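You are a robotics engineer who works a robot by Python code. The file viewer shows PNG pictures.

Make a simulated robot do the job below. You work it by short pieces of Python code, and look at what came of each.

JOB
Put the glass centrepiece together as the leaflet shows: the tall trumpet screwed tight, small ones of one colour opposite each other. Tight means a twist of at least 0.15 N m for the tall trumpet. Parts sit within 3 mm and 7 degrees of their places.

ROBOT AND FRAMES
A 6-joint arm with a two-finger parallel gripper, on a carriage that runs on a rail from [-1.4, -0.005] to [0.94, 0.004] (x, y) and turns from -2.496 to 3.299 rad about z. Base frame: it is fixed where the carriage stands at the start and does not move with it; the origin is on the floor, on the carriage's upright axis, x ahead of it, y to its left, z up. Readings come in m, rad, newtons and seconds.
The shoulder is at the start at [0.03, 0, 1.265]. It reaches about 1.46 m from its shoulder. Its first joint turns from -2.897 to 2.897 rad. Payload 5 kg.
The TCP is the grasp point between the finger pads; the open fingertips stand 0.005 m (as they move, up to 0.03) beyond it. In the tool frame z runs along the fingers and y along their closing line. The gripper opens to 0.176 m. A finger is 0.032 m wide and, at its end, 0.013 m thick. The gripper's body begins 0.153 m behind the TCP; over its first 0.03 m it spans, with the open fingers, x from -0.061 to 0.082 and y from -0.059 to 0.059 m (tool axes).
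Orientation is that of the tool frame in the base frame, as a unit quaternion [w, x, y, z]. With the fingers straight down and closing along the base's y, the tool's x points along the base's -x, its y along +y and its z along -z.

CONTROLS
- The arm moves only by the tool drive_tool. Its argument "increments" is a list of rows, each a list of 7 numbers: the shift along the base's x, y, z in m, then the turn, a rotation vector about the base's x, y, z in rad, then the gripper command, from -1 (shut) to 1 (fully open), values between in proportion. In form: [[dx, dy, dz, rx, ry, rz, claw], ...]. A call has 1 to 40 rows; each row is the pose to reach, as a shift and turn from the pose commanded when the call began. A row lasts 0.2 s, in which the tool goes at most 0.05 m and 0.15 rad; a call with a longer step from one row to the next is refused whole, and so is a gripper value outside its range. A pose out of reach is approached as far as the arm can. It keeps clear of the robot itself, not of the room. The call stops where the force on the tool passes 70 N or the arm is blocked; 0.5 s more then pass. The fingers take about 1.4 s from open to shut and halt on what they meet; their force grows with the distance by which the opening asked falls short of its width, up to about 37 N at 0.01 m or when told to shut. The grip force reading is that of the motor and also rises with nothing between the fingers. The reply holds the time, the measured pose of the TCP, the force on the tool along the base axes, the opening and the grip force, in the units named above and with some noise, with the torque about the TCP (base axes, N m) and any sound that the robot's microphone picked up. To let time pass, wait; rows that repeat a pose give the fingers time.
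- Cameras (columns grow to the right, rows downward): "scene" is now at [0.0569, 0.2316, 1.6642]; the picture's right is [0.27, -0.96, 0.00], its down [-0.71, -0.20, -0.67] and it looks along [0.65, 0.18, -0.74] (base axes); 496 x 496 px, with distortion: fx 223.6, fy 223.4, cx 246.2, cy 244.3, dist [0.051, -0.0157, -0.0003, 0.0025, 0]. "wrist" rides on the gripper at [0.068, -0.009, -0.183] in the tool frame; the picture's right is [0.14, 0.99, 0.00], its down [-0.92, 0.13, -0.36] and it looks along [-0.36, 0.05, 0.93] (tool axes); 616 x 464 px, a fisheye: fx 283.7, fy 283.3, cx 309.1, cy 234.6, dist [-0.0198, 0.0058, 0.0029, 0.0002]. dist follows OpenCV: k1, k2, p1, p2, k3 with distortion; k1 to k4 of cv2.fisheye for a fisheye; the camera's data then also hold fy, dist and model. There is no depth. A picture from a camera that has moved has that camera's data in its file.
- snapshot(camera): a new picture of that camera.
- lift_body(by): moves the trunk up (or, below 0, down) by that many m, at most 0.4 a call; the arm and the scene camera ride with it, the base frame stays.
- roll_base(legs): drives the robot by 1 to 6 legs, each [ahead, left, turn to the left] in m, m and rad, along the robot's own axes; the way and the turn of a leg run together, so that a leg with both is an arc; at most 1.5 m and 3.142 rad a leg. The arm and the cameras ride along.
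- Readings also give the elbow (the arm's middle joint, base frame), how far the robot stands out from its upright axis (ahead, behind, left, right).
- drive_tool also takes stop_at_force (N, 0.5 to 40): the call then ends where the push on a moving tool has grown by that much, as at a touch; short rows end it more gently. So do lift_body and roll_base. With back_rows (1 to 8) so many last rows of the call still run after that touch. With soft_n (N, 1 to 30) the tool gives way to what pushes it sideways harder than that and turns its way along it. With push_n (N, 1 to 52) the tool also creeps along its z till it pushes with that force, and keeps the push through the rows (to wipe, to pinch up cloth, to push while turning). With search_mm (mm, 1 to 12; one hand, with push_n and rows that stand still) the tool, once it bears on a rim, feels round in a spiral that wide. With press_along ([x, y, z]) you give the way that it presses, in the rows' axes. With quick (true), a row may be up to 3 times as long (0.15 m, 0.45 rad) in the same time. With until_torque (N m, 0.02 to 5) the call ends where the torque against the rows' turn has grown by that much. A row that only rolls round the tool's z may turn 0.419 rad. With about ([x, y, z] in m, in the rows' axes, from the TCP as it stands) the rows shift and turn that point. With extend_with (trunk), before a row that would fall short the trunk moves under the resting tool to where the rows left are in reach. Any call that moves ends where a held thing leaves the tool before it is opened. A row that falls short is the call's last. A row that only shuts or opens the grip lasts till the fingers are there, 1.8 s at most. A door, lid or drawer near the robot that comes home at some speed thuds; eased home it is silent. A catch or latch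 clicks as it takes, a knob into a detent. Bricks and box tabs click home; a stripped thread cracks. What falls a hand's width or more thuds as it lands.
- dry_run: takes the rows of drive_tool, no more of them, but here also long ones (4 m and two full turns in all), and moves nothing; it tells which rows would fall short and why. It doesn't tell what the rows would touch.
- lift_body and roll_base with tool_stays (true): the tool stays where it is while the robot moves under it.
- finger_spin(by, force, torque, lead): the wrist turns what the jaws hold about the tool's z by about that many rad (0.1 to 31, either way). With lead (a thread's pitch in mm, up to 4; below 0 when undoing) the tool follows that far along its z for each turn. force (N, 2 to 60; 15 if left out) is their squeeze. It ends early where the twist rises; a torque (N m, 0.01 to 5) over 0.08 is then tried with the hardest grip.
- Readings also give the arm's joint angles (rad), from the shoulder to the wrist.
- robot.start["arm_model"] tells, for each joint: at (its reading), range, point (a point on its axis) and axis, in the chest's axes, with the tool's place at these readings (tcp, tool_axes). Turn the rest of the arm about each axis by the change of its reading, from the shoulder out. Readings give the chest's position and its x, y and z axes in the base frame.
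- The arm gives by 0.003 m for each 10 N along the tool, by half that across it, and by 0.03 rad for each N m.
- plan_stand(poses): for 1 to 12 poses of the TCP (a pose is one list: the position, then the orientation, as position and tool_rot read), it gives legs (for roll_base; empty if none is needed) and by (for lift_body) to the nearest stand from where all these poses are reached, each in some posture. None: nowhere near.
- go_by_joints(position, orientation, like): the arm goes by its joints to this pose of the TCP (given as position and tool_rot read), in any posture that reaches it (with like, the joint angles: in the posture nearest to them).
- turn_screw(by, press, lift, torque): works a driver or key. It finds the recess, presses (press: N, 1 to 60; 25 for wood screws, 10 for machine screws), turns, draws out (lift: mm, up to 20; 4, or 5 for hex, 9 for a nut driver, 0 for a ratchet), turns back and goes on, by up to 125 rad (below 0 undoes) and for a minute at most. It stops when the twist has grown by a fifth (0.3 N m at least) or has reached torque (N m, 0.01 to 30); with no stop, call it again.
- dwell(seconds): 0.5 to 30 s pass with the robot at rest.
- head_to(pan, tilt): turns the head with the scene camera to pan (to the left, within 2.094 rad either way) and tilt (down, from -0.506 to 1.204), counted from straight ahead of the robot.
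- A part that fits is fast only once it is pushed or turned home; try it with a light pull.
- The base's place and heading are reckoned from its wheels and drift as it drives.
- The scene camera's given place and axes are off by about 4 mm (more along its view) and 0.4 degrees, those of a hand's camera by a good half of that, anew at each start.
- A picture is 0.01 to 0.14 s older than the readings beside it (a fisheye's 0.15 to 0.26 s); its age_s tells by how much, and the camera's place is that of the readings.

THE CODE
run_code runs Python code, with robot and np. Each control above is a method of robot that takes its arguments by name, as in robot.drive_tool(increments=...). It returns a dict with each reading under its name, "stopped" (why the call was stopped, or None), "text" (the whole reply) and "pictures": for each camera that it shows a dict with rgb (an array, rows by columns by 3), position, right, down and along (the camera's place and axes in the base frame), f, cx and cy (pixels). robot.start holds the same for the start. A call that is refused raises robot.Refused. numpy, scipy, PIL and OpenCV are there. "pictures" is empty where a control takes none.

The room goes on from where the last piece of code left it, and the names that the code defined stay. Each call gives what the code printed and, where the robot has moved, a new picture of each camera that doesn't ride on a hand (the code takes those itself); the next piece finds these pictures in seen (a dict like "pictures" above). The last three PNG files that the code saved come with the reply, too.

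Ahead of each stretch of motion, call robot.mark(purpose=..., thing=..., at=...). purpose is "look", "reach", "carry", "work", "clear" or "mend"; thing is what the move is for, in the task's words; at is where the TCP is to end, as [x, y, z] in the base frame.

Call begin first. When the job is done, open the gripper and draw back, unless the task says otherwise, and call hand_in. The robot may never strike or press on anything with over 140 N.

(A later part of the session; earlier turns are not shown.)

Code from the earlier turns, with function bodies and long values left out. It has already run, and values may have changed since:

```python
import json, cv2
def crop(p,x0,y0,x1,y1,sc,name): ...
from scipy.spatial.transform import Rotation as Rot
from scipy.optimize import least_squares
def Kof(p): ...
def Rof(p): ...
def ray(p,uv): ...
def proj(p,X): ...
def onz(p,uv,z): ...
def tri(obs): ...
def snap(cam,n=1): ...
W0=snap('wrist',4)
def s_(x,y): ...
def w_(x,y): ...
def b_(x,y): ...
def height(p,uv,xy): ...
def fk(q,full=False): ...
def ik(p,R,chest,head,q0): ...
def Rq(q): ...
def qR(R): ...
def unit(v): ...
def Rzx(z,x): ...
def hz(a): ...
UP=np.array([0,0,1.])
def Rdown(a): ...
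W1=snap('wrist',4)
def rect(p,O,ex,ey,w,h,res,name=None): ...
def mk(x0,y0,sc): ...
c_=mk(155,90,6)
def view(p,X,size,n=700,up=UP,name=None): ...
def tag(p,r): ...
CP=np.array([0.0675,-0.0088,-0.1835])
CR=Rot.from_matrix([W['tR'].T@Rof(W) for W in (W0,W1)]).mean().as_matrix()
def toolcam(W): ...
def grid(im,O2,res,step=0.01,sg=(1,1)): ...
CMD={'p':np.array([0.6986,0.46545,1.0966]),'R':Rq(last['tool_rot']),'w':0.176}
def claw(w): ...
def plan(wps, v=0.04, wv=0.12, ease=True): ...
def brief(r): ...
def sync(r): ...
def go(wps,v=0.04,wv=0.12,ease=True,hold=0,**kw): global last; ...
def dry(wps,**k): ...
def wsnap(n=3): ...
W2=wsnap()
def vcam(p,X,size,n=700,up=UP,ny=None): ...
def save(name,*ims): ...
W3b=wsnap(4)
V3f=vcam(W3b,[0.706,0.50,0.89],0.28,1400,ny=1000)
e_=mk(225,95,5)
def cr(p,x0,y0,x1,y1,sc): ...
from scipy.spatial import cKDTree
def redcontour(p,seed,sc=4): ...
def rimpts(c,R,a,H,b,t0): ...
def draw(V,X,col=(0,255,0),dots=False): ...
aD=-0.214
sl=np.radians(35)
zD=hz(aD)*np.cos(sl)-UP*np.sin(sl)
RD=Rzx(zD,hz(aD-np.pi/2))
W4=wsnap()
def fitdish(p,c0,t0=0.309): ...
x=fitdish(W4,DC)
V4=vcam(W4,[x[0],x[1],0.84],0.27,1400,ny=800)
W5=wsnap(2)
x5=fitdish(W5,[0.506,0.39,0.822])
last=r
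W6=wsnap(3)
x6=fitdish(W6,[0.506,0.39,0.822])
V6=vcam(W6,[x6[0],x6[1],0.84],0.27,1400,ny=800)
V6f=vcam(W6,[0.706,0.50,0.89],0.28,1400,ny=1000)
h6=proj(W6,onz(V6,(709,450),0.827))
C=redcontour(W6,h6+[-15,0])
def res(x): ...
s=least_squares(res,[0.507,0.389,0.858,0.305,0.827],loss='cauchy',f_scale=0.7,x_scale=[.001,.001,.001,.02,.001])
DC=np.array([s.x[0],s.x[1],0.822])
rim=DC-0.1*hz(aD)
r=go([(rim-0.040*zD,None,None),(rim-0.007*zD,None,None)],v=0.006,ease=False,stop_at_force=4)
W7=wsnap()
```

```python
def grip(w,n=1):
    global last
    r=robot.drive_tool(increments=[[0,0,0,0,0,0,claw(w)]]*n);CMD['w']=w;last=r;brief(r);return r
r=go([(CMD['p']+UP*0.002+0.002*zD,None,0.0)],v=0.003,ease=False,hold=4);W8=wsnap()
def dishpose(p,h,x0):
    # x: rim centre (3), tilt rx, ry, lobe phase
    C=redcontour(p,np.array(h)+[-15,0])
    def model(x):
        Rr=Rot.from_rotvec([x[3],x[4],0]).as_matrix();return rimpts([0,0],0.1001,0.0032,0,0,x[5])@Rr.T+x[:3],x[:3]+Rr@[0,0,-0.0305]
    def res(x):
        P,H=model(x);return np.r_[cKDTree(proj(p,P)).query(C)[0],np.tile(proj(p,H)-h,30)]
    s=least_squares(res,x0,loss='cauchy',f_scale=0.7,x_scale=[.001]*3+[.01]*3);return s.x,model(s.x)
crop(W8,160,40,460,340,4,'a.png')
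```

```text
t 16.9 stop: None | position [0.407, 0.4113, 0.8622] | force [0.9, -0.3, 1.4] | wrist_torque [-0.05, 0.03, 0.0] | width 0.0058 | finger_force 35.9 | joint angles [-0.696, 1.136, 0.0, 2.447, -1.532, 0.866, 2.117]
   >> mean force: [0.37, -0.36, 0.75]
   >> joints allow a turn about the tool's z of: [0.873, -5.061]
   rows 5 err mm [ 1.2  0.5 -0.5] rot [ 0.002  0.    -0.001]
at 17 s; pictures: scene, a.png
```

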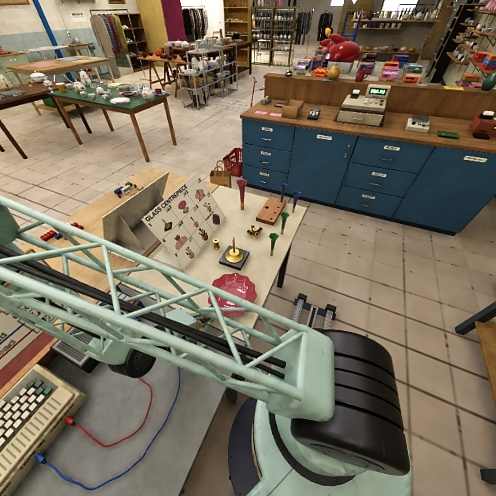

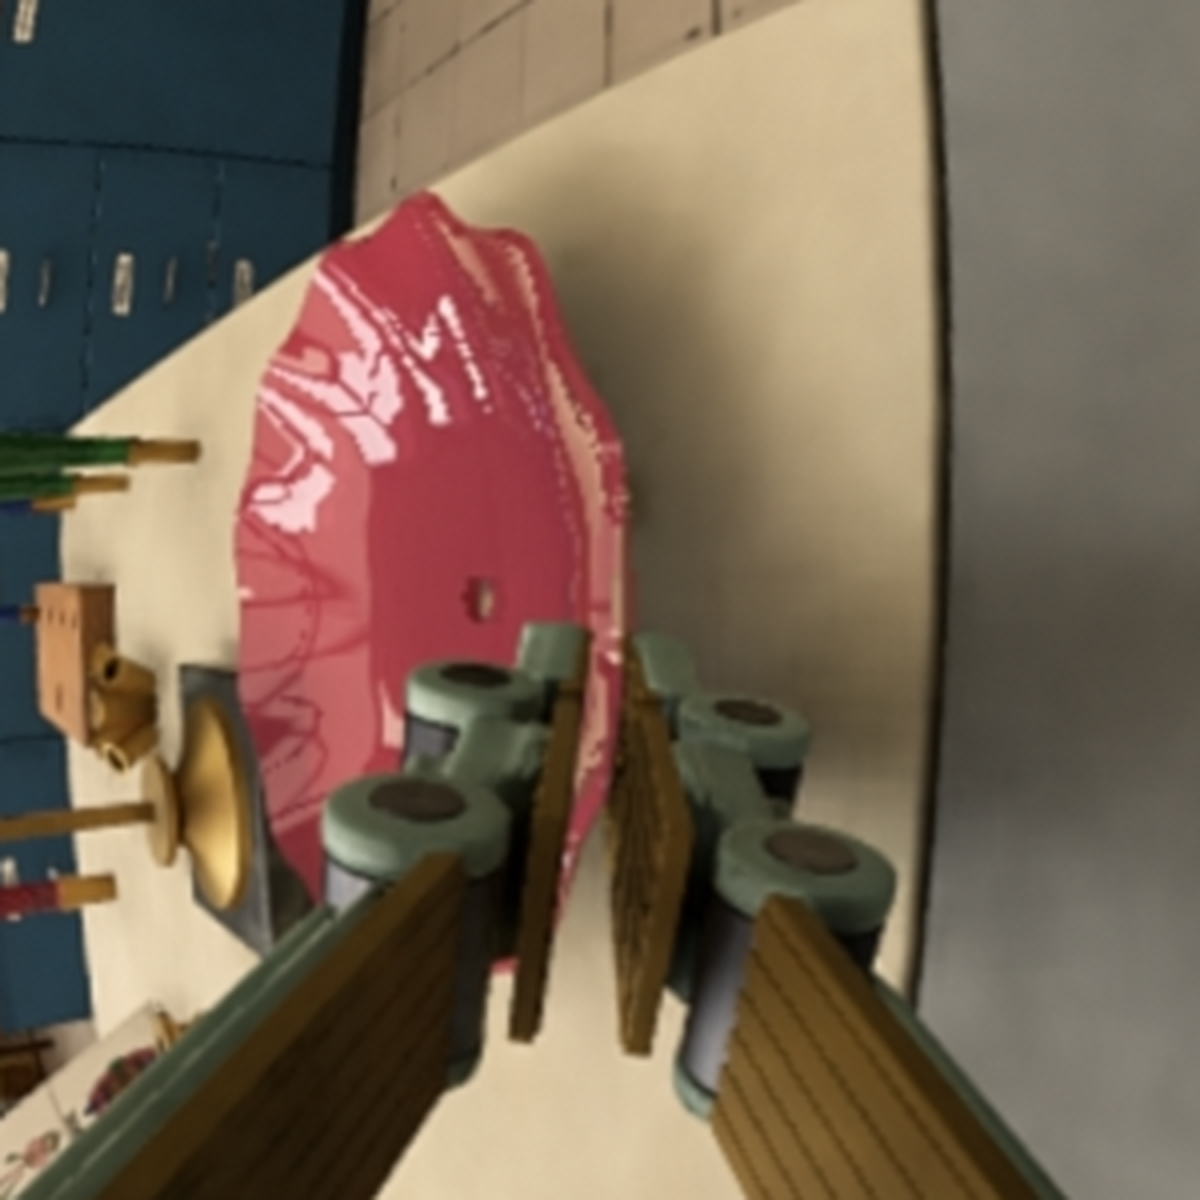

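```python
ROD=np.array([0.7062,0.4766,0.972])
off=DC-CMD['p']
robot.mark(purpose='carry',thing='dish',at=list(map(float,np.r_[ROD[:2],0.871]-off)))
p=CMD['p'].copy()
r=go([(p+[0,0.003,0.03],None,None),(p+[0.055,0.06,0.17],None,None)],v=0.025,hold=3);W9=wsnap()
crop(W9,160,40,460,340,4,'a.png');crop(W9,0,0,616,464,2,'b.png')
```

```text
t 19.8 stop: None | position [0.4609, 0.4703, 1.0345] | force [1.2, -0.1, -2.6] | wrist_torque [0.04, 0.31, 0.0] | width 0.0058 | finger_force 35.9 | joint angles [-0.571, 0.777, 0.0, 2.429, -1.363, 0.944, 1.651]
   >> mean force: [0.31, 0.13, -2.81]
   >> joints allow a turn about the tool's z of: [1.222, -4.538]
   rows 13 err mm [ 0.1 -0.5  1.8] rot [ 0.004 -0.     0.   ]
at 20 s; pictures: scene, a.png, b.png
```

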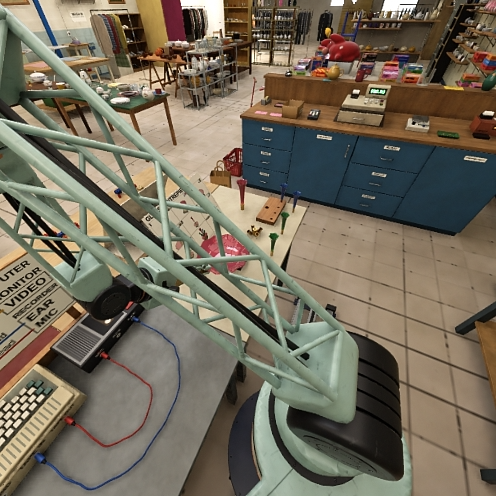

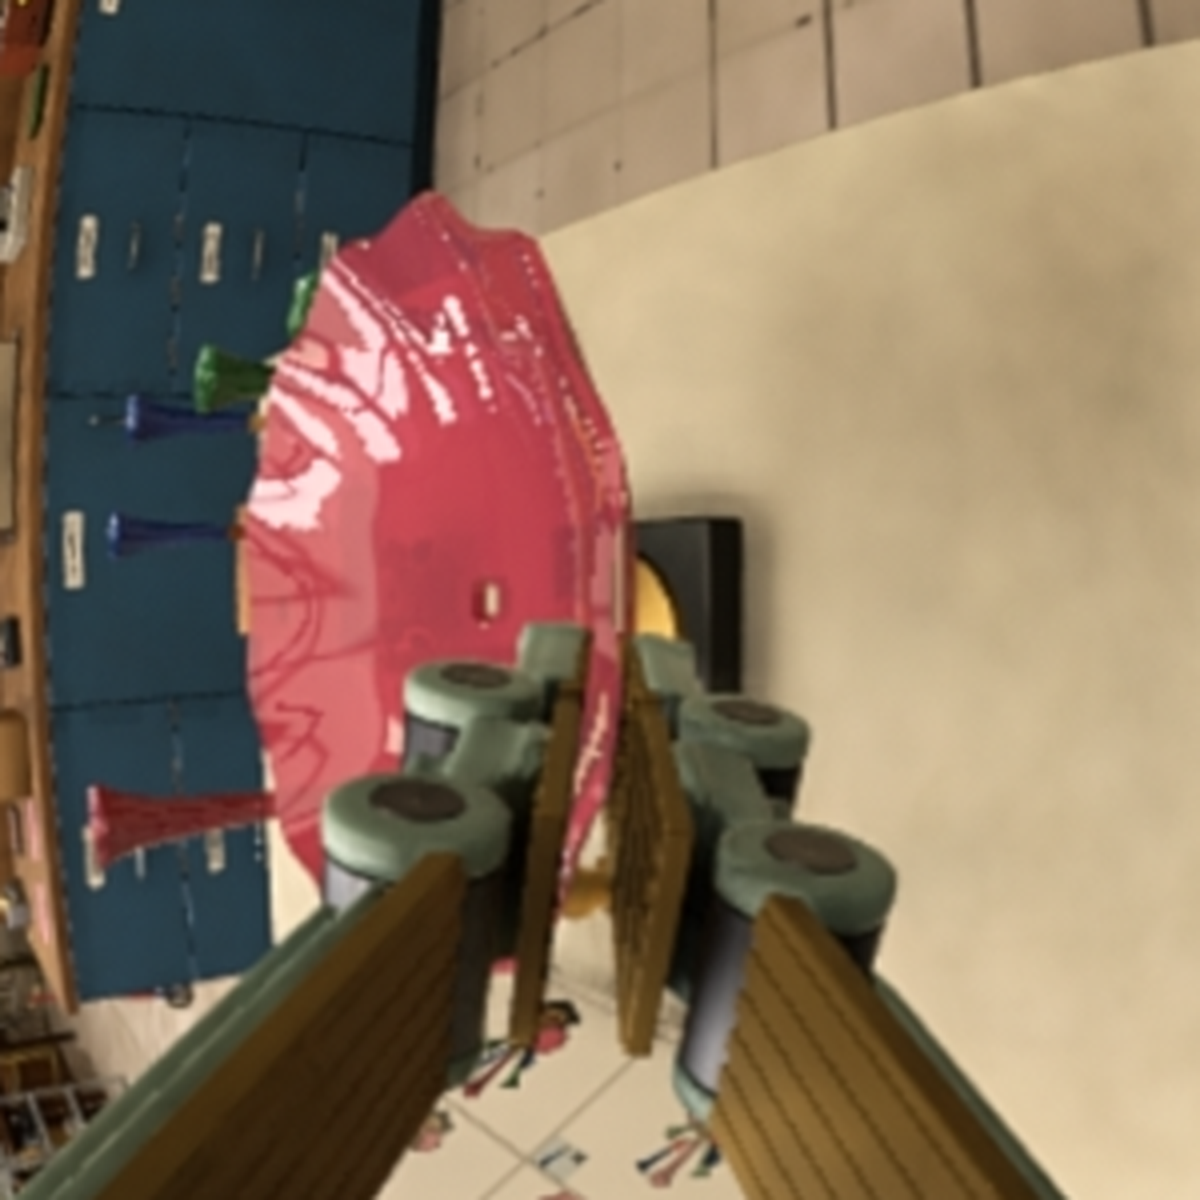

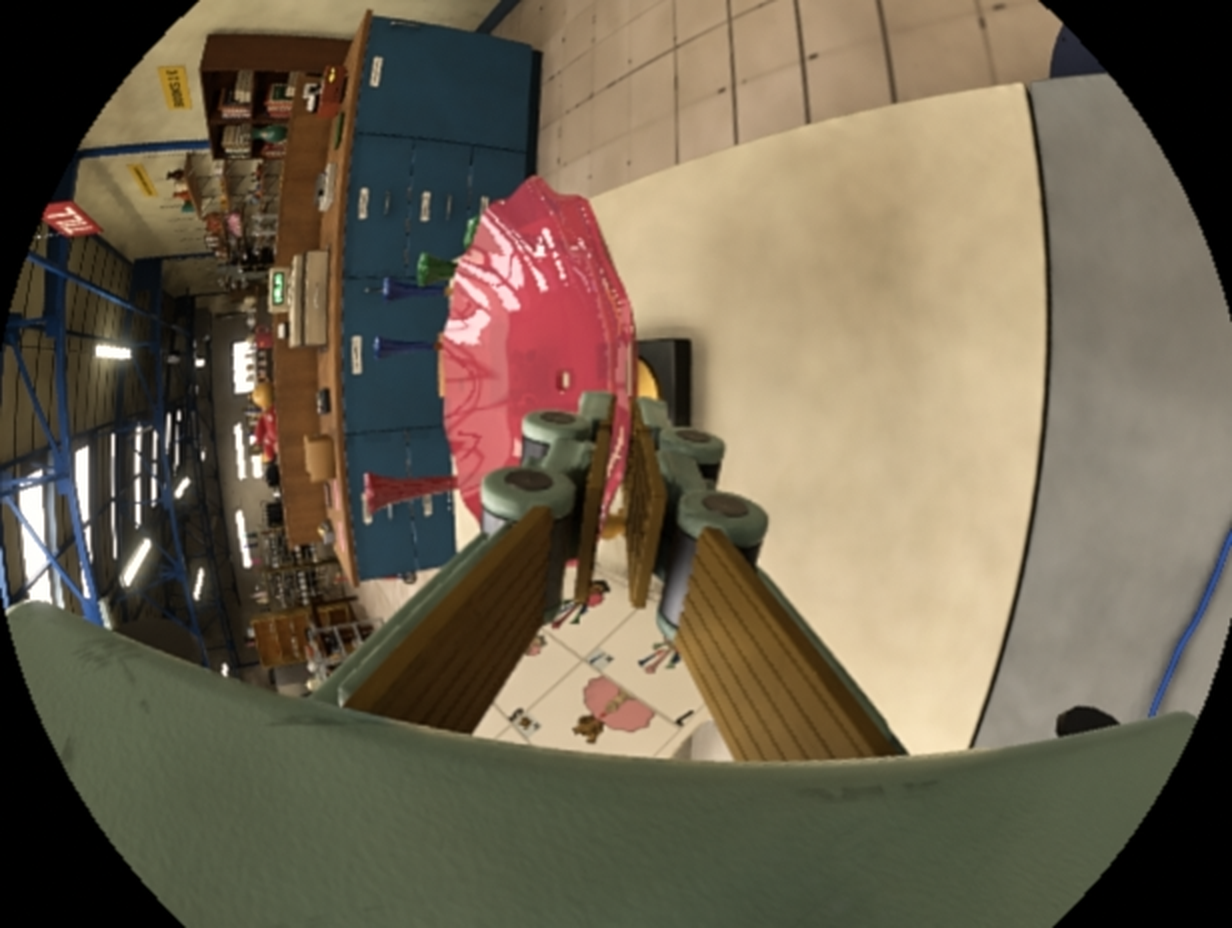

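```python
from scipy.sparse import lil_matrix
sift=cv2.SIFT_create(contrastThreshold=0.02)
def feats(p):
    if 'kp' in p: return
    im=np.clip(p['rgb'],0,255).astype(np.uint8);g=cv2.resize(cv2.cvtColor(im,cv2.COLOR_RGB2GRAY),None,fx=2,fy=2,interpolation=cv2.INTER_CUBIC)
    m=np.zeros_like(g);cv2.circle(m,(618,469),605,255,-1);cv2.fillPoly(m,[np.array([[0,585],[300,685],[600,745],[900,745],[1232,695],[1232,928],[0,928]])],0)
    k,d=sift.detectAndCompute(g,m);p['kp']=(np.array([q.pt for q in k])-0.25+.5)/2-.5;p['ds']=d
def matches(a,b):
    feats(a);feats(b);mm=cv2.BFMatcher().knnMatch(a['ds'],b['ds'],k=2)
    I=np.array([(m.queryIdx,m.trainIdx) for m,n in mm if m.distance<0.75*n.distance])
    if len(I)<3: return np.zeros((0,2)),np.zeros((0,2))
    ua,ub=a['kp'][I[:,0]],b['kp'][I[:,1]];e=epi(a,ray(a,ua),b,ray(b,ub))
    ok=(np.abs(e)<3)&(np.linalg.norm(ua-ub,axis=1)>3);return ua[ok],ub[ok]
def epi(a,da,b,db):
    t=unit(np.array(b['position'])-a['position']);na=np.cross(t,da);nb=np.cross(t,db)
    return 284*np.sum(na*db,1)/np.sqrt((na**2).sum(1)+(nb**2).sum(1))
def adj(p,m,e=np.zeros(6)):
    q=dict(p);R=Rof(p);q['position']=np.array(p['position'])+R@CR.T@m[:3]+e[:3]
    R2=Rot.from_rotvec(e[3:]).as_matrix()@R@Rot.from_rotvec(m[3:]).as_matrix();q['right'],q['down'],q['along']=R2.T;return q
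def raw(p,V,uv): return proj(p,V['position']+ray(V,uv))
VW={'1':W1,'2':W2,'3':W3b,'6':W6,'7':W7,'9':W9}
g_=mk(160,40,4)
PTS={'spacer':{'1':c_(982,1027),'2':e_(182,889),'3':raw(W3b,V3f,(296,545)),'6':raw(W6,V6f,(292,536))},
'pA':{'1':c_(1028,265),'2':e_(352,287),'3':raw(W3b,V3f,(1098,838)),'6':raw(W6,V6f,(1098,840)),'9':g_(711,517)},
'pB':{'1':c_(1199,658),'2':e_(432,659),'3':raw(W3b,V3f,(481,820))},
'pC':{'1':c_(630,455),'2':e_(50,360),'3':raw(W3b,V3f,(1099,680)),'6':raw(W6,V6f,(1091,672)),'7':g_(180,664)},
'pD':{'1':c_(820,827),'2':e_(132,685),'3':raw(W3b,V3f,(592,661)),'6':raw(W6,V6f,(587,648))},
'rod':{'1':c_(912,685),'3':raw(W3b,V3f,(822,86)),'6':raw(W6,V6f,(816,70))},
'tc':{'1':w_(881,13),'2':w_(958,28),'6':w_(746,29),'9':w_(1025,84)}}
MC={}
def BA(VW,PTS,sp=0.0005,sr=0.001):
    ks=list(VW);pairs=[]
    for i,a in enumerate(ks):
        for b in ks[i+1:]:
            if np.linalg.norm(VW[a]['position']-VW[b]['position'])<0.03: continue
            if (a,b) not in MC: MC[a,b]=matches(VW[a],VW[b])
            ua,ub=MC[a,b]
            if len(ua)>=6: pairs.append((a,b,ray(VW[a],ua)@Rof(VW[a]),ray(VW[b],ub)@Rof(VW[b])))
    print([(a,b,len(u)) for a,b,u,_ in pairs][:40])
    X0=[tri([(VW[k],uv) for k,uv in o.items()])[0] for o in PTS.values()];n=len(ks)
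    def cams(x): return {k:adj(VW[k],x[:6],x[6+6*i:12+6*i]) for i,k in enumerate(ks)}
    def res(x):
        C=cams(x);Rs={k:Rof(C[k]) for k in ks};o=[x[:3]/0.0025,x[3:6]/0.004,(x[6:6+6*n].reshape(n,6)/([sp]*3+[sr]*3)).ravel()]
        for a,b,da,db in pairs:
            e=epi(C[a],da@Rs[a].T,C[b],db@Rs[b].T)/0.3;o.append(np.sign(e)*np.sqrt(np.log1p(e*e)))
        for X,ob in zip(x[6+6*n:].reshape(-1,3),PTS.values()):
            for k,uv in ob.items(): o.append((proj(C[k],X)-uv)/0.3)
        return np.concatenate(o)
    s=least_squares(res,np.r_[np.zeros(6+6*n),np.ravel(X0)],x_scale=0.001,max_nfev=25);x=s.x
    sd=np.sqrt(np.diag(np.linalg.inv(s.jac.T@s.jac)))
    print('mount',x[:6]*1000,'sd',sd[:6]*1000);print(np.round(x[6:6+6*n].reshape(n,6)*1000,2))
    C=cams(x);XX=dict(zip(PTS,x[6+6*n:].reshape(-1,3)))
    for nme,X in XX.items(): print(nme,X,[list(np.round(proj(C[k],X)-uv,1).astype(float)) for k,uv in PTS[nme].items()].__repr__().replace('np.float64',''))
    return x[:6],C,XX
MNT,CAM,XX=BA(VW,PTS)
for k,W in VW.items(): print(k,W['tR'].T@(W['position']-W['tp']),Rot.from_matrix(W['tR'].T@Rof(W)@CR.T).as_rotvec(), (W['cR'].T@(W['position']-W['cp'])) if 'cp' in W else '')
```

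```text
[('1', '2', 138), ('1', '3', 10), ('1', '6', 13), ('1', '7', 11), ('1', '9', 53), ('2', '3', 11), ('2', '6', 21), ('2', '7', 22), ('2', '9', 87), ('3', '6', 334), ('3', '7', 221), ('3', '9', 145), ('6', '7', 136), ('6', '9', 232), ('7', '9', 212)]
mount [-3.1152  0.653   2.851  -3.4023 -3.3587 -1.2889] sd [2.0001 1.1865 1.4744 1.3941 1.8561 1.6176]
[[ 0.57  0.86 -0.37  1.02 -0.53  0.54]
 [-0.75 -0.06 -0.16  0.14 -1.81 -2.06]
 [-0.53 -0.05 -1.24 -0.17 -2.73 -0.32]
 [-0.14 -0.17 -0.1  -0.5   2.47  0.15]
 [ 0.42  0.22  1.39 -0.28  0.84 -0.09]
 [ 0.43 -0.79  0.48  0.33  1.17  0.49]]
spacer [0.7402 0.6007 0.8697] [[(-0.0), (0.0)], [(0.1), (0.2)], [(-0.1), (-0.2)], [(0.1), (-0.1)]]
pA [0.6543 0.4228 0.8407] [[(0.4), (0.5)], [(-0.0), (-0.7)], [(0.7), (0.3)], [(-0.0), (0.0)], [(-0.8), (-0.2)]]
pB [0.6509 0.5353 0.8398] [[(-0.2), (-0.0)], [(0.2), (0.1)], [(-0.1), (-0.1)]]
pC [0.768  0.4272 0.8395] [[(-0.0), (-0.1)], [(-0.1), (-0.3)], [(0.2), (0.2)], [(0.0), (0.3)], [(-0.2), (0.1)]]
pD [0.7632 0.5401 0.8407] [[(-0.2), (-0.4)], [(0.1), (0.3)], [(-0.3), (0.0)], [(0.2), (0.1)]]
rod [0.7091 0.481  0.9725] [[(0.1), (0.2)], [(-0.3), (0.0)], [(0.4), (-0.4)]]
tc [0.3714 0.2635 0.8192] [[(-0.5), (0.2)], [(-0.1), (0.7)], [(-0.3), (-0.4)], [(0.5), (-0.2)]]
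1 [ 0.0686 -0.0096 -0.1841] [ 0.0001 -0.001  -0.0001] 
2 [ 0.0656 -0.0094 -0.1833] [-0.001  -0.0028  0.0021] [ 0.0655 -0.0093 -0.182 ]
3 [ 0.0678 -0.0101 -0.1831] [-0.0009 -0.0009 -0.0012] [ 0.0685 -0.0106 -0.1819]
6 [ 0.0664 -0.0095 -0.183 ] [ 0.0004 -0.002  -0.0012] [ 0.0657 -0.0098 -0.1824]
7 [ 0.0669 -0.0095 -0.1829] [ 0.0006 -0.001   0.0001] [ 0.067  -0.0074 -0.1812]
9 [ 0.0655 -0.0072 -0.1833] [-0.0002  0.0011 -0.0006] [ 0.0665 -0.0087 -0.184 ]
at 20 s; pictures: none, as the robot has not moved
```

```python
def tiles(items,name,sc=14,h=12,cols=4):
    T=[]
    for p,uv in items:
        M=np.array([[1/sc,0,uv[0]-h],[0,1/sc,uv[1]-h]],np.float32)
        im=cv2.warpAffine(np.asarray(p['rgb'],np.float32),M,(2*h*sc,2*h*sc),flags=cv2.INTER_CUBIC|cv2.WARP_INVERSE_MAP)
        im=np.clip(im,0,255).astype(np.uint8);c=h*sc
        for a,b in(((c-16,c),(c-4,c)),((c+4,c),(c+16,c)),((c,c-16),(c,c-4)),((c,c+4),(c,c+16))): cv2.line(im,a,b,(0,255,255),1)
        im[0]=0;im[:,0]=0;T.append(im)
    while len(T)%cols:T.append(T[0]*0)
    save(name,np.vstack([np.hstack(T[i:i+cols]) for i in range(0,len(T),cols)]))
FP=[(W0,w_(379,382)),(W0,w_(379,462)),(W0,w_(863,449)),(W0,w_(840,521)),(W2,w_(478,380)),(W2,w_(476,456)),(W2,w_(768,421)),(W2,w_(749,491)),(W3b,w_(603,393)),(W3b,w_(591,475)),(W3b,w_(645,399)),(W3b,w_(634,478))]
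tiles(FP,'a.png')
for (p,uv),sx in zip(FP,[1,-1]*6):
    T=toolcam(p);d=ray(T,uv);print(CP+d*(sx*0.016-CP[0])/d[0])
def fromtcp(W):
    q=dict(W);q['position']=W['tp']+W['tR']@CP;q['right'],q['down'],q['along']=(W['tR']@CR).T;return q
_=BA({k:fromtcp(W) for k,W in VW.items()},PTS)
```

```text
[ 0.016  -0.0909  0.0091]
[-0.016  -0.0911  0.0096]
[0.016  0.0914 0.0057]
[-0.016   0.0923  0.0092]
[ 0.016  -0.0568  0.028 ]
[-0.016  -0.056   0.0292]
[0.016  0.0573 0.0248]
[-0.016   0.0575  0.0293]
[ 0.016  -0.0079  0.0315]
[-0.016  -0.0083  0.0248]
[0.016  0.0086 0.031 ]
[-0.016   0.0089  0.0275]
[('1', '2', 138), ('1', '3', 10), ('1', '6', 13), ('1', '7', 11), ('1', '9', 53), ('2', '3', 11), ('2', '6', 21), ('2', '7', 22), ('2', '9', 87), ('3', '6', 334), ('3', '7', 221), ('3', '9', 145), ('6', '7', 136), ('6', '9', 232), ('7', '9', 212)]
mount [-2.7401  0.2166 -1.6435 -5.5087 -2.5197 -1.1956] sd [1.9915 1.1879 1.4585 1.3954 1.8267 1.6036]
[[ 0.39 -0.05 -0.13 -0.17 -0.27  1.5 ]
 [-0.34  1.01 -0.27  2.29 -1.86 -2.5 ]
 [-0.31 -0.47 -0.79 -0.39 -2.26  0.01]
 [-0.24 -0.13 -0.09 -0.57  2.14  1.43]
 [ 0.41 -0.18  1.32  0.18  0.39 -0.5 ]
 [ 0.09 -0.17 -0.04 -0.5   1.43 -0.88]]
spacer [0.7399 0.6022 0.8708] [[(-0.0), (0.0)], [(0.1), (0.2)], [(-0.1), (-0.2)], [(0.2), (-0.2)]]
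pA [0.6535 0.4226 0.8415] [[(0.4), (0.4)], [(-0.1), (-0.6)], [(0.6), (0.2)], [(-0.0), (-0.0)], [(-0.7), (0.0)]]
pB [0.65   0.5362 0.8405] [[(-0.2), (-0.1)], [(0.2), (0.2)], [(-0.1), (-0.1)]]
pC [0.7682 0.4274 0.8402] [[(-0.0), (-0.2)], [(-0.1), (-0.2)], [(0.2), (0.2)], [(0.1), (0.3)], [(-0.2), (-0.0)]]
pD [0.7632 0.5411 0.8415] [[(-0.3), (-0.4)], [(0.1), (0.4)], [(-0.3), (0.0)], [(0.2), (0.1)]]
rod [0.7088 0.4815 0.9744] [[(0.1), (0.1)], [(-0.4), (0.1)], [(0.4), (-0.3)]]
tc [0.3684 0.2615 0.8198] [[(-0.5), (-0.1)], [(-0.1), (0.8)], [(-0.3), (-0.5)], [(0.6), (0.0)]]
at 20 s; pictures: a.png
```

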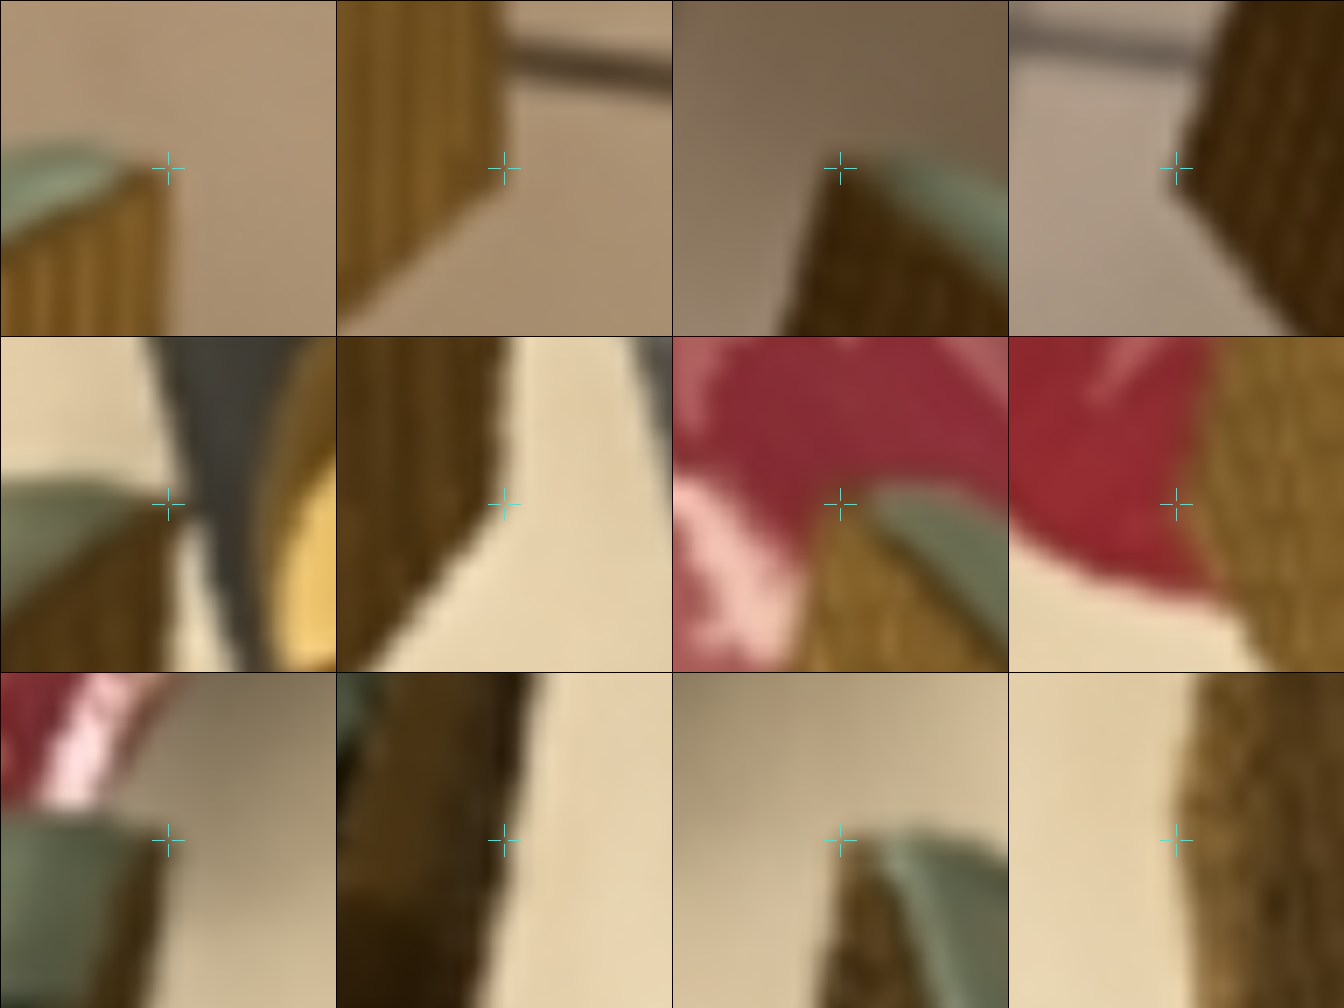

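```python
dd=[(6,-8),(4,20),(-14,-20),(-5,15),(14,-8),(-3,12),(-12,-10),(-2,-3),(4,-12),None,(-3,-8),(-2,0)]
FO=[(i,np.array(uv)+np.array(d)/14) for i,((p,uv),d) in enumerate(zip(FP,dd)) if d is not None]
TC=toolcam(W1)
def fres(m,z):
    T=adj(TC,m);o=[]
    for i,uv in FO:
        X=[(0.016+z[3])*[1,-1][i%2],([0.0881,0.05485,0.0077][i//4]+z[4])*[-1,1][(i//2)%2],z[i//4]];o.append((proj(T,X)-uv)/0.5)
    return np.r_[np.concatenate(o),(z[0]-0.005)/0.0007,(z[2]-0.029)/0.001,z[3]/0.0003,z[4]/0.0005]
s=least_squares(lambda x:np.r_[fres(x[:6],x[6:]),x[:3]/0.0025,x[3:6]/0.004],[0]*6+[0.005,0.022,0.03,0,0],x_scale=0.001)
print(s.x*1000,np.round(s.fun[:22]*0.5,1))
def BA(VW,PTS,sp=0.0007,sr=0.0015,quiet=False):
    ks=list(VW);pairs=[]
    for i,a in enumerate(ks):
        for b in ks[i+1:]:
            if np.linalg.norm(VW[a]['position']-VW[b]['position'])<0.03: continue
            if (a,b) not in MC: MC[a,b]=matches(VW[a],VW[b])
            ua,ub=MC[a,b]
            if len(ua)>=6: pairs.append((a,b,ray(VW[a],ua)@Rof(VW[a]),ray(VW[b],ub)@Rof(VW[b])))
    X0=[tri([(VW[k],uv) for k,uv in o.items()])[0] for o in PTS.values()];n=len(ks)
    def cams(x): return {k:adj(VW[k],x[:6],x[6+6*i:12+6*i]) for i,k in enumerate(ks)}
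    def res(x):
        C=cams(x);Rs={k:Rof(C[k]) for k in ks};o=[x[:3]/0.0025,x[3:6]/0.004,(x[6:6+6*n].reshape(n,6)/([sp]*3+[sr]*3)).ravel(),fres(x[:6],x[-5:])]
        for a,b,da,db in pairs:
            e=epi(C[a],da@Rs[a].T,C[b],db@Rs[b].T)/0.3;o.append(0.7*np.sign(e)*np.sqrt(np.log1p(e*e)))
        for X,ob in zip(x[6+6*n:-5].reshape(-1,3),PTS.values()):
            for k,uv in ob.items(): o.append((proj(C[k],X)-uv)/0.3)
        return np.concatenate(o)
    s=least_squares(res,np.r_[np.zeros(6+6*n),np.ravel(X0),0.005,0.022,0.03,0,0],x_scale=0.001,max_nfev=25);x=s.x
    sd=np.sqrt(np.diag(np.linalg.inv(s.jac.T@s.jac)))
    print('cost',s.cost,'mount',x[:6]*1000,'sd',sd[:6]*1000,x[-5:]);print(np.round(x[6:6+6*n].reshape(n,6)*1000,2))
    C=cams(x);XX=dict(zip(PTS,x[6+6*n:-5].reshape(-1,3)))
    for nme,X in XX.items(): print(nme,X,[np.round(proj(C[k],X)-uv,1).tolist() for k,uv in PTS[nme].items()])
    return x[:6],C,XX
PTS['hole']={'6':h6,'7':g_(478,598)}
for VV in (VW,{k:fromtcp(W) for k,W in VW.items()}):
    MNT,CAM,XX=BA(VV,PTS)
    for k,h,c in(('6',h6,[0.5075,0.3887,0.859]),('7',g_(478,598),[0.5075,0.3887,0.859]),('9',g_(489,601),[0.5625,0.4487,1.03])):
        x,(P,H)=dishpose(CAM[k],h,c+[0,0,0.3]);print(k,x,'hole',H,'hole-tcp',H-VW[k]['tp'])
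```

```text
[-1.8363 -0.2746  2.3872  0.6292 -0.2987 -0.5343  5.3642 25.5079 27.8748  0.008   0.3178] [-0.1  0.4 -0.1 -0.   0.1  0.  -0.3  0.1  0.2 -0.  -0.1 -0.1 -0.2 -1.1 -0.   1.1  0.1  0.6  0.6  0.1 -0.2 -1.1]
cost 331.3453713029561 mount [-1.1135  0.2015  2.8798 -3.0639 -2.8606 -1.0116] sd [0.4253 0.4621 0.8276 1.775  1.8793 1.1802] [0.0055 0.0255 0.0278 0.     0.0003]
[[ 0.76  0.8  -0.5   0.99 -1.07  0.31]
 [-0.91 -0.07 -0.23  0.37 -2.26 -2.31]
 [-0.76  0.05 -1.29 -0.14 -2.61 -0.22]
 [-0.17 -0.25 -0.11 -0.65  2.61  0.29]
 [ 0.68  0.4   1.6  -0.42  1.03 -0.05]
 [ 0.41 -0.92  0.53  0.3   1.31  0.61]]
spacer [0.7397 0.5985 0.8698] [[-0.0, 0.0], [0.1, 0.2], [-0.1, -0.2], [0.1, -0.1]]
pA [0.6538 0.4206 0.8408] [[0.4, 0.5], [-0.1, -0.7], [0.7, 0.3], [-0.1, 0.1], [-0.8, -0.1]]
pB [0.6504 0.5332 0.8399] [[-0.1, -0.0], [0.2, 0.1], [-0.1, -0.1]]
pC [0.7674 0.4251 0.8396] [[-0.0, -0.1], [-0.2, -0.3], [0.2, 0.2], [-0.0, 0.3], [-0.1, 0.1]]
pD [0.7627 0.5379 0.8407] [[-0.3, -0.4], [0.1, 0.3], [-0.3, 0.0], [0.2, 0.2]]
rod [0.7086 0.4789 0.9725] [[0.1, 0.1], [-0.4, -0.0], [0.4, -0.3]]
tc [0.371  0.2615 0.8196] [[-0.4, 0.1], [-0.1, 0.6], [-0.3, -0.3], [0.5, -0.1]]
hole [0.5178 0.3888 0.8214] [[0.2, 0.0], [-0.2, -0.0]]
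6 [ 0.5131  0.3896  0.8551 -0.0041 -0.0112  0.3099] hole [0.5134 0.3895 0.8246] hole-tcp [ 0.1408 -0.0603 -0.0591]
7 [ 0.5173  0.3888  0.8533  0.0009 -0.0154  0.3155] hole [0.5177 0.3889 0.8228] hole-tcp [ 0.1131 -0.022  -0.0365]
9 [ 0.566   0.4489  1.026   0.0091 -0.0217  0.2959] hole [0.5667 0.4491 0.9955] hole-tcp [ 0.1058 -0.0212 -0.039 ]
cost 330.80428675359735 mount [-0.6535 -0.0519  2.2528 -4.8401 -2.0058 -1.2593] sd [0.4273 0.4616 0.8283 1.7789 1.8734 1.1782] [0.0051 0.0251 0.0276 0.     0.0004]
[[ 0.75 -0.39 -0.2  -0.41 -0.95  1.31]
 [-0.49  0.94 -0.21  2.58 -2.41 -2.86]
 [-0.49 -0.69 -0.69 -0.46 -1.96  0.21]
 [-0.17 -0.06  0.03 -0.64  2.24  1.73]
 [ 0.73  0.2   1.69  0.06  0.47 -0.23]
 [-0.33 -0.   -0.62 -0.49  1.85 -0.71]]
spacer [0.739  0.5982 0.8696] [[-0.1, -0.0], [0.1, 0.2], [-0.1, -0.2], [0.1, -0.0]]
pA [0.6532 0.4199 0.8406] [[0.4, 0.4], [-0.1, -0.6], [0.7, 0.1], [-0.1, 0.1], [-0.7, 0.1]]
pB [0.6496 0.5328 0.8396] [[-0.1, -0.1], [0.2, 0.2], [-0.1, -0.1]]
pC [0.7671 0.4246 0.8392] [[-0.0, -0.2], [-0.1, -0.2], [0.2, 0.1], [-0.0, 0.4], [-0.1, 0.0]]
pD [0.7622 0.5376 0.8404] [[-0.3, -0.4], [0.1, 0.3], [-0.3, -0.0], [0.2, 0.2]]
rod [0.7081 0.4785 0.9725] [[0.0, 0.1], [-0.4, 0.0], [0.4, -0.2]]
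tc [0.3701 0.26   0.8193] [[-0.5, -0.1], [-0.1, 0.6], [-0.3, -0.4], [0.6, 0.1]]
hole [0.5156 0.3881 0.8219] [[0.2, 0.0], [-0.2, -0.0]]
6 [ 0.5115  0.3888  0.8552 -0.0039 -0.0104  0.3106] hole [0.5119 0.3887 0.8247] hole-tcp [ 0.1393 -0.0611 -0.059 ]
7 [ 0.5159  0.3882  0.8533  0.0016 -0.0152  0.3159] hole [0.5164 0.3882 0.8228] hole-tcp [ 0.1118 -0.0227 -0.0365]
9 [ 0.565   0.4476  1.0266  0.0098 -0.0208  0.2976] hole [0.5656 0.4479 0.9961] hole-tcp [ 0.1047 -0.0224 -0.0384]
at 20 s; pictures: none, as the robot has not moved
```

```python
MA=np.array([-1.1135,0.2015,2.8798,-3.0639,-2.8606,-1.0116])/1000;MB=MNT.copy()
def cal(W):
    a=adj(W,MA);b=adj(fromtcp(W),MB);q=dict(a)
    for k in('position','right','down','along'): q[k]=(a[k]+b[k])/2
    return q
ROD=np.array([0.7083,0.4787,0.9725]);PL=np.array([XX[k] for k in('pA','pB','pD','pC','pA')])+[0.0003,0.0003,0]
hoff=np.array([0.1050,-0.0219,-0.043])
r=go([(np.r_[ROD[:2],0.984]-hoff,None,None)],v=0.025,hold=2);W10=wsnap();C10=cal(W10)
x,(P,H)=dishpose(C10,g_(489,601),[0.708,0.479,1.02,0,0,0.3]);print(x,H,H-W10['tp'])
V=vcam(C10,[0.708,0.479,0.93],0.3,1200);draw(V,P);draw(V,H,dots=True);draw(V,PL);draw(V,[ROD,ROD-UP*0.1]);save('a.png',V)
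```

```text
t 21.9 stop: None | position [0.6017, 0.4995, 1.0262] | force [-0.5, 0.4, -3.3] | wrist_torque [0.1, 0.3, 0.01] | width 0.0058 | finger_force 36.0 | joint angles [-0.304, 0.794, 0.0, 2.337, -1.58, 0.96, 1.562]
   >> mean force: [0.13, 0.06, -2.85]
   >> joints allow a turn about the tool's z of: [1.396, -4.538]
   rows 10 err mm [-1.6 -1.1 -0.8] rot [ 0.004 -0.     0.   ]
[ 0.7086  0.4769  1.0197  0.0086 -0.0286  0.2976] [0.7094 0.4772 0.9892] [ 0.1077 -0.0223 -0.037 ]
at 22 s; pictures: scene, a.png
```

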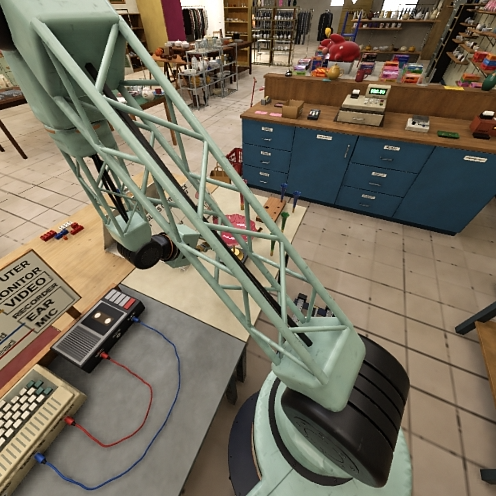

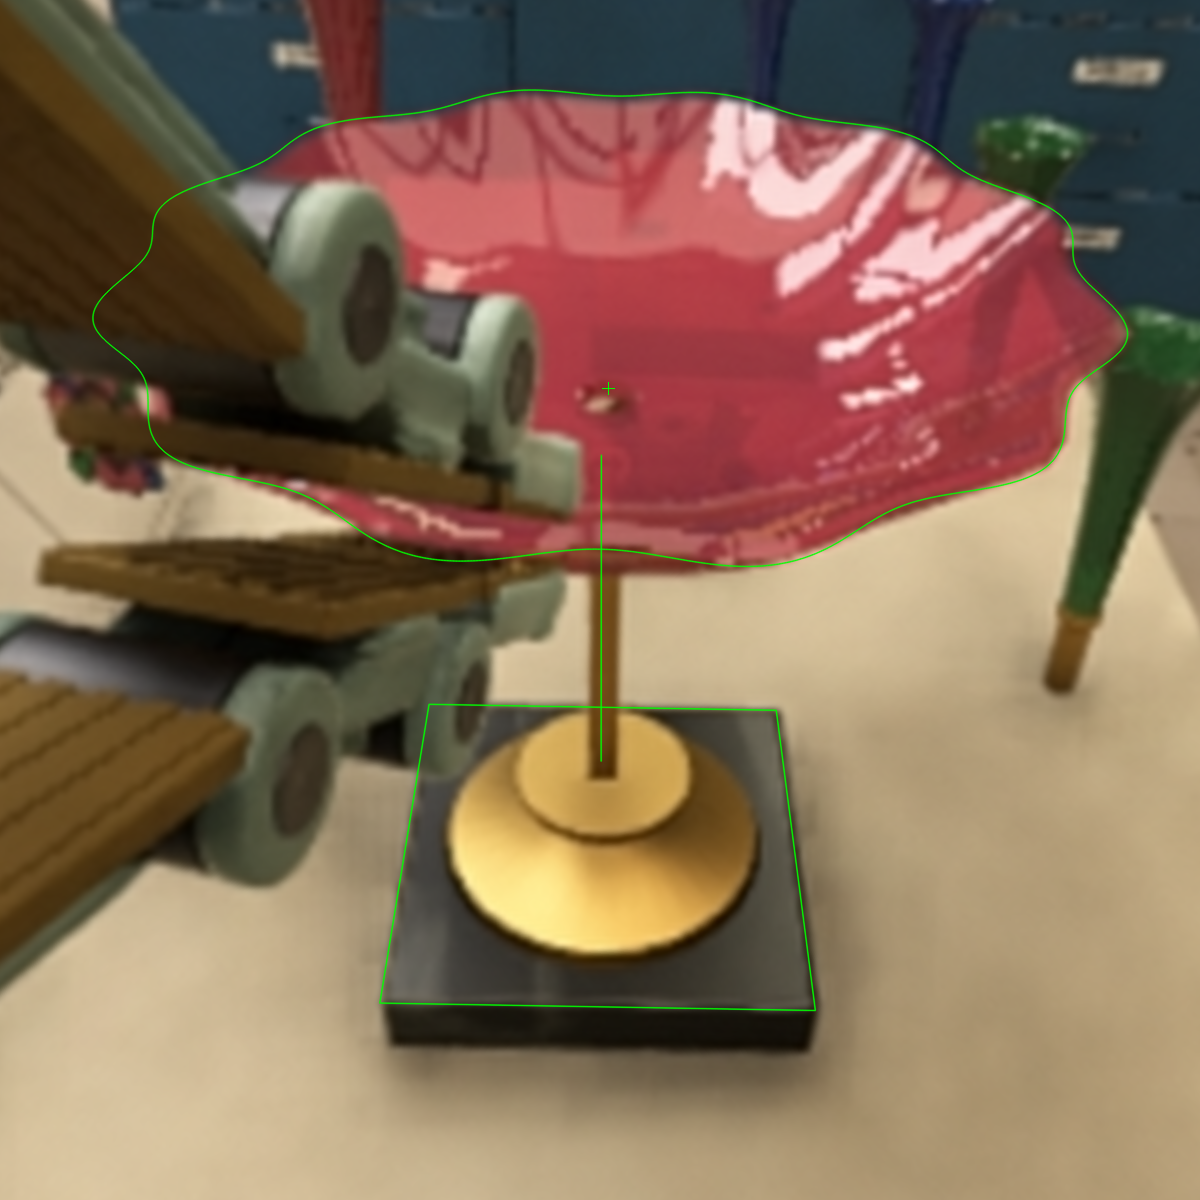

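```python
p=CMD['p']+[0.0018,0,0]
r=go([(p-UP*0.005,None,None),(p-UP*0.035,None,None)],v=0.003,ease=False,stop_at_force=2.5);W11=wsnap();C11=cal(W11)
V=vcam(C11,[0.708,0.479,0.93],0.3,1200);draw(V,PL);draw(V,ROD,dots=True);save('a.png',V)
```

```text
t 24.7 stop: stopped in row 11: the force on the tool changed by as much as was asked; the commanded pose now lies on the row's line, as far along as the tool got | position [0.6052, 0.5013, 0.9993] | force [-0.6, 0.6, -3.6] | wrist_torque [0.05, 0.33, -0.04] | width 0.0058 | finger_force 36.2 | joint angles [-0.3, 0.846, 0.0, 2.325, -1.606, 0.962, 1.606]
   >> joints allow a turn about the tool's z of: [1.396, -4.538]
   >> stopped in row 11: the force on the tool changed by as much as was asked; the commanded pose now lies on the row's line, as far along as the tool got
   rows 12 err mm [0.1 0.7 7.3] rot [ 0.    -0.001 -0.001]
at 25 s; pictures: scene, a.png
```

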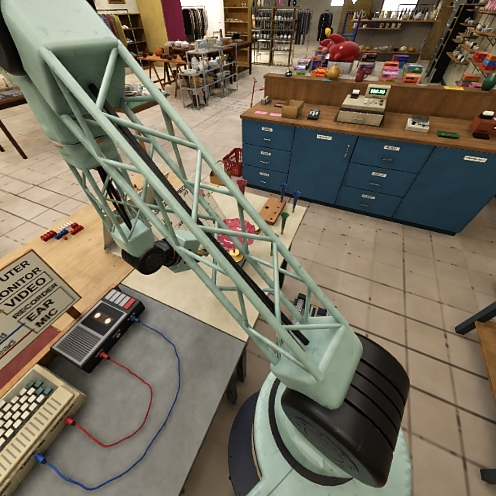

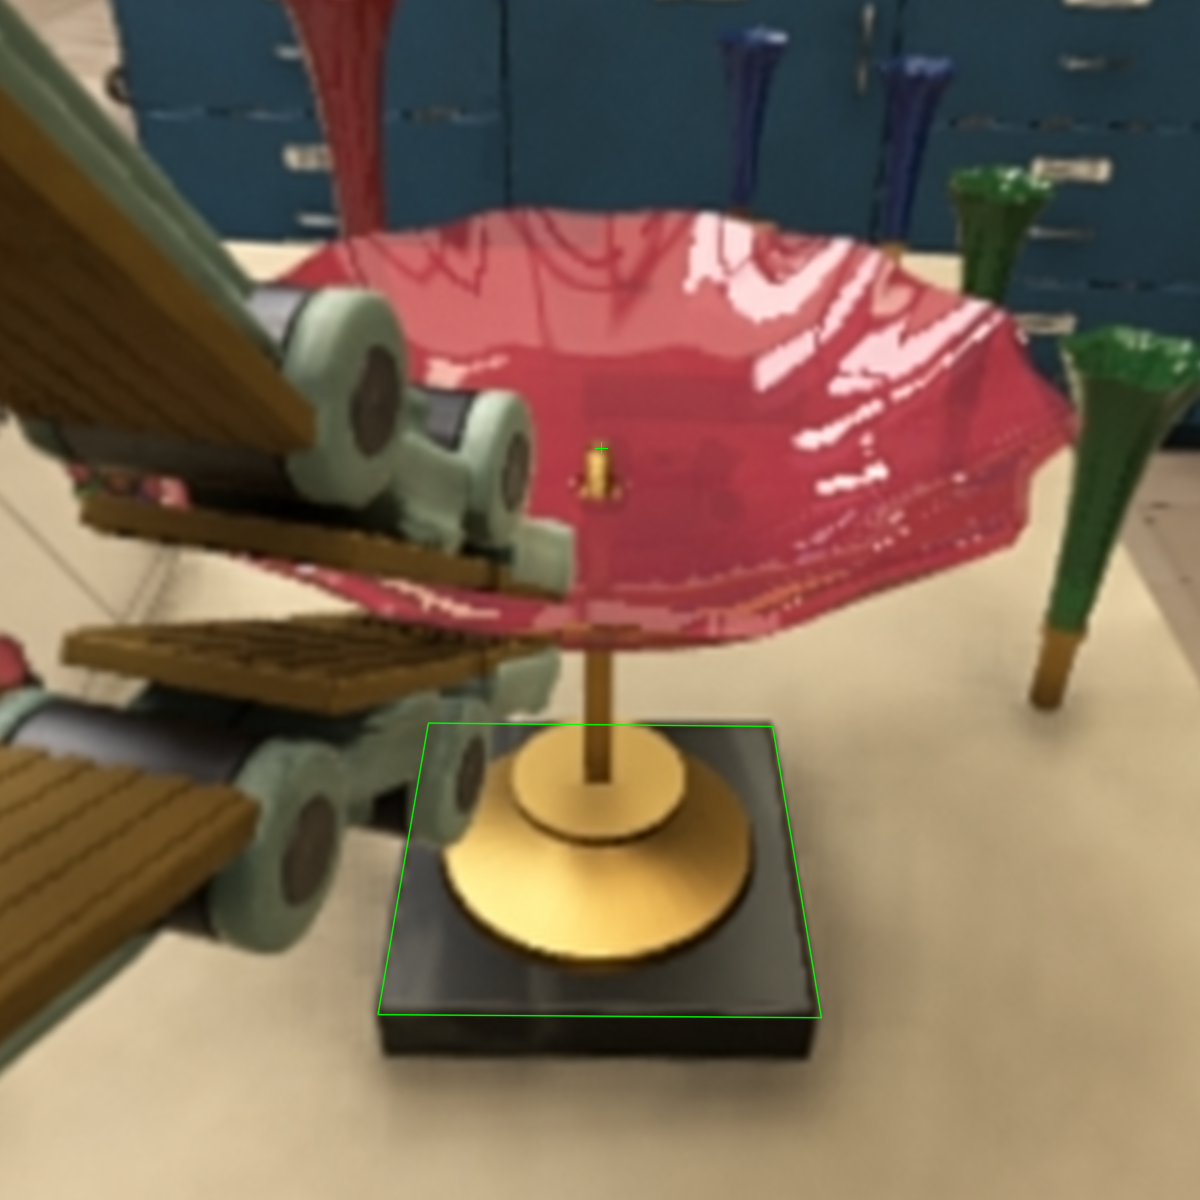

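```python
p=CMD['p']+[0,0.0003,0]
r=go([(p-UP*0.003,None,None),(p-UP*0.092,None,None)],v=0.004,ease=False,stop_at_force=3.5);W12=wsnap();C12=cal(W12)
V=vcam(C12,[0.708,0.479,0.90],0.3,1200);draw(V,PL);draw(V,[ROD,[ROD[0],ROD[1],0.8725]],dots=True);save('a.png',V)
```

```text
t 25.6 stop: stopped in row 2: the force on the tool changed by as much as was asked; the commanded pose now lies on the row's line, as far along as the tool got | position [0.6049, 0.5011, 0.9989] | force [-0.6, 0.6, -2.9] | wrist_torque [0.04, 0.3, -0.07] | width 0.0058 | finger_force 35.4 | joint angles [-0.3, 0.846, 0.0, 2.327, -1.609, 0.962, 1.609]
   >> joints allow a turn about the tool's z of: [1.396, -4.538]
   >> stopped in row 2: the force on the tool changed by as much as was asked; the commanded pose now lies on the row's line, as far along as the tool got
   rows 24 err mm [-0.3 -0.5 91.6] rot [0. 0. 0.]
at 26 s; pictures: scene, a.png
```

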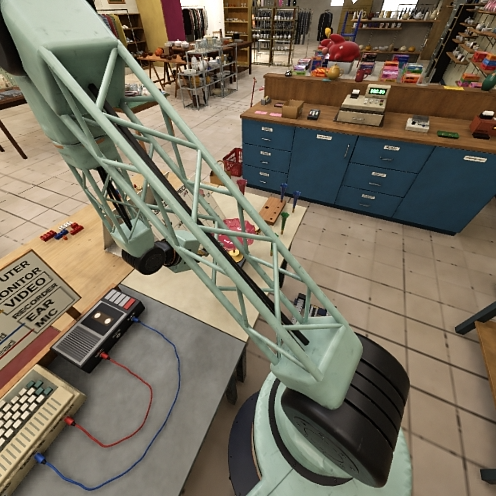

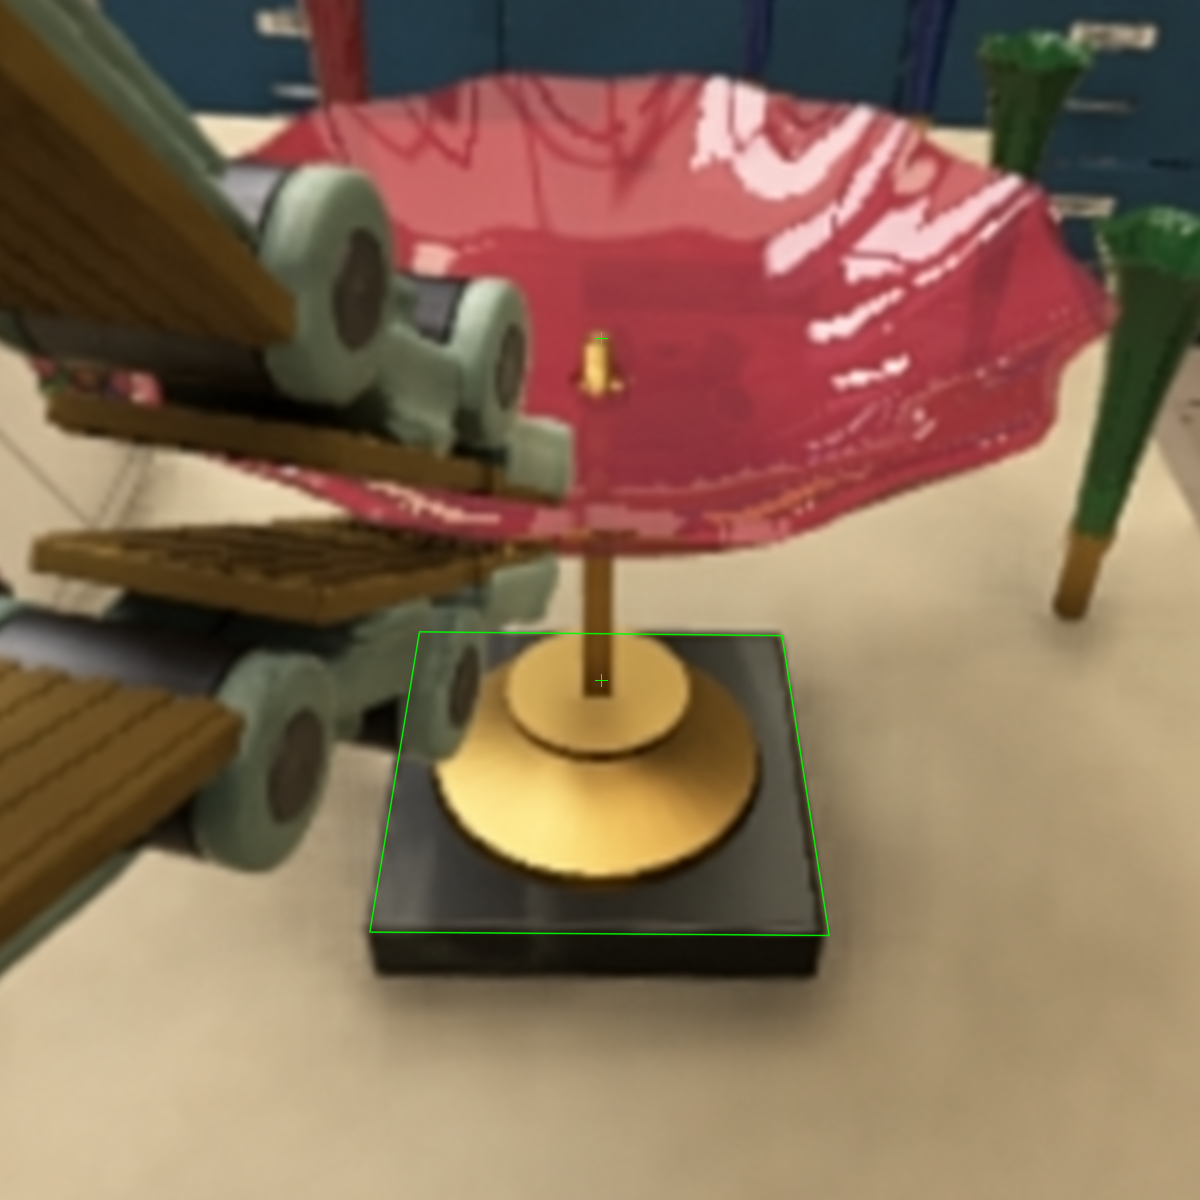

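```python
W12=wsnap(6);C12=cal(W12)
Va=vcam(C12,ROD-UP*0.012,0.04,600);Vb=vcam(cal(W7),ROD-UP*0.012,0.04,600)
Q=dict(C12);Q['rgb']=W10['rgb'];Vc=vcam(Q,ROD-UP*0.012,0.04,600)
save('a.png',Va,Vc,Vb)
r=robot.dwell(seconds=1.0);brief(r)
```

```text
t 26.6 stop: None | position [0.6057, 0.5006, 0.9983] | force [-1.0, 0.3, -3.1] | wrist_torque [0.06, 0.34, 0.04] | width 0.0058 | finger_force 36.1 | joint angles [-0.3, 0.848, 0.0, 2.327, -1.611, 0.963, 1.611]
   >> mean force: [-0.77, 0.43, -2.8]
at 27 s; pictures: scene, a.png
```

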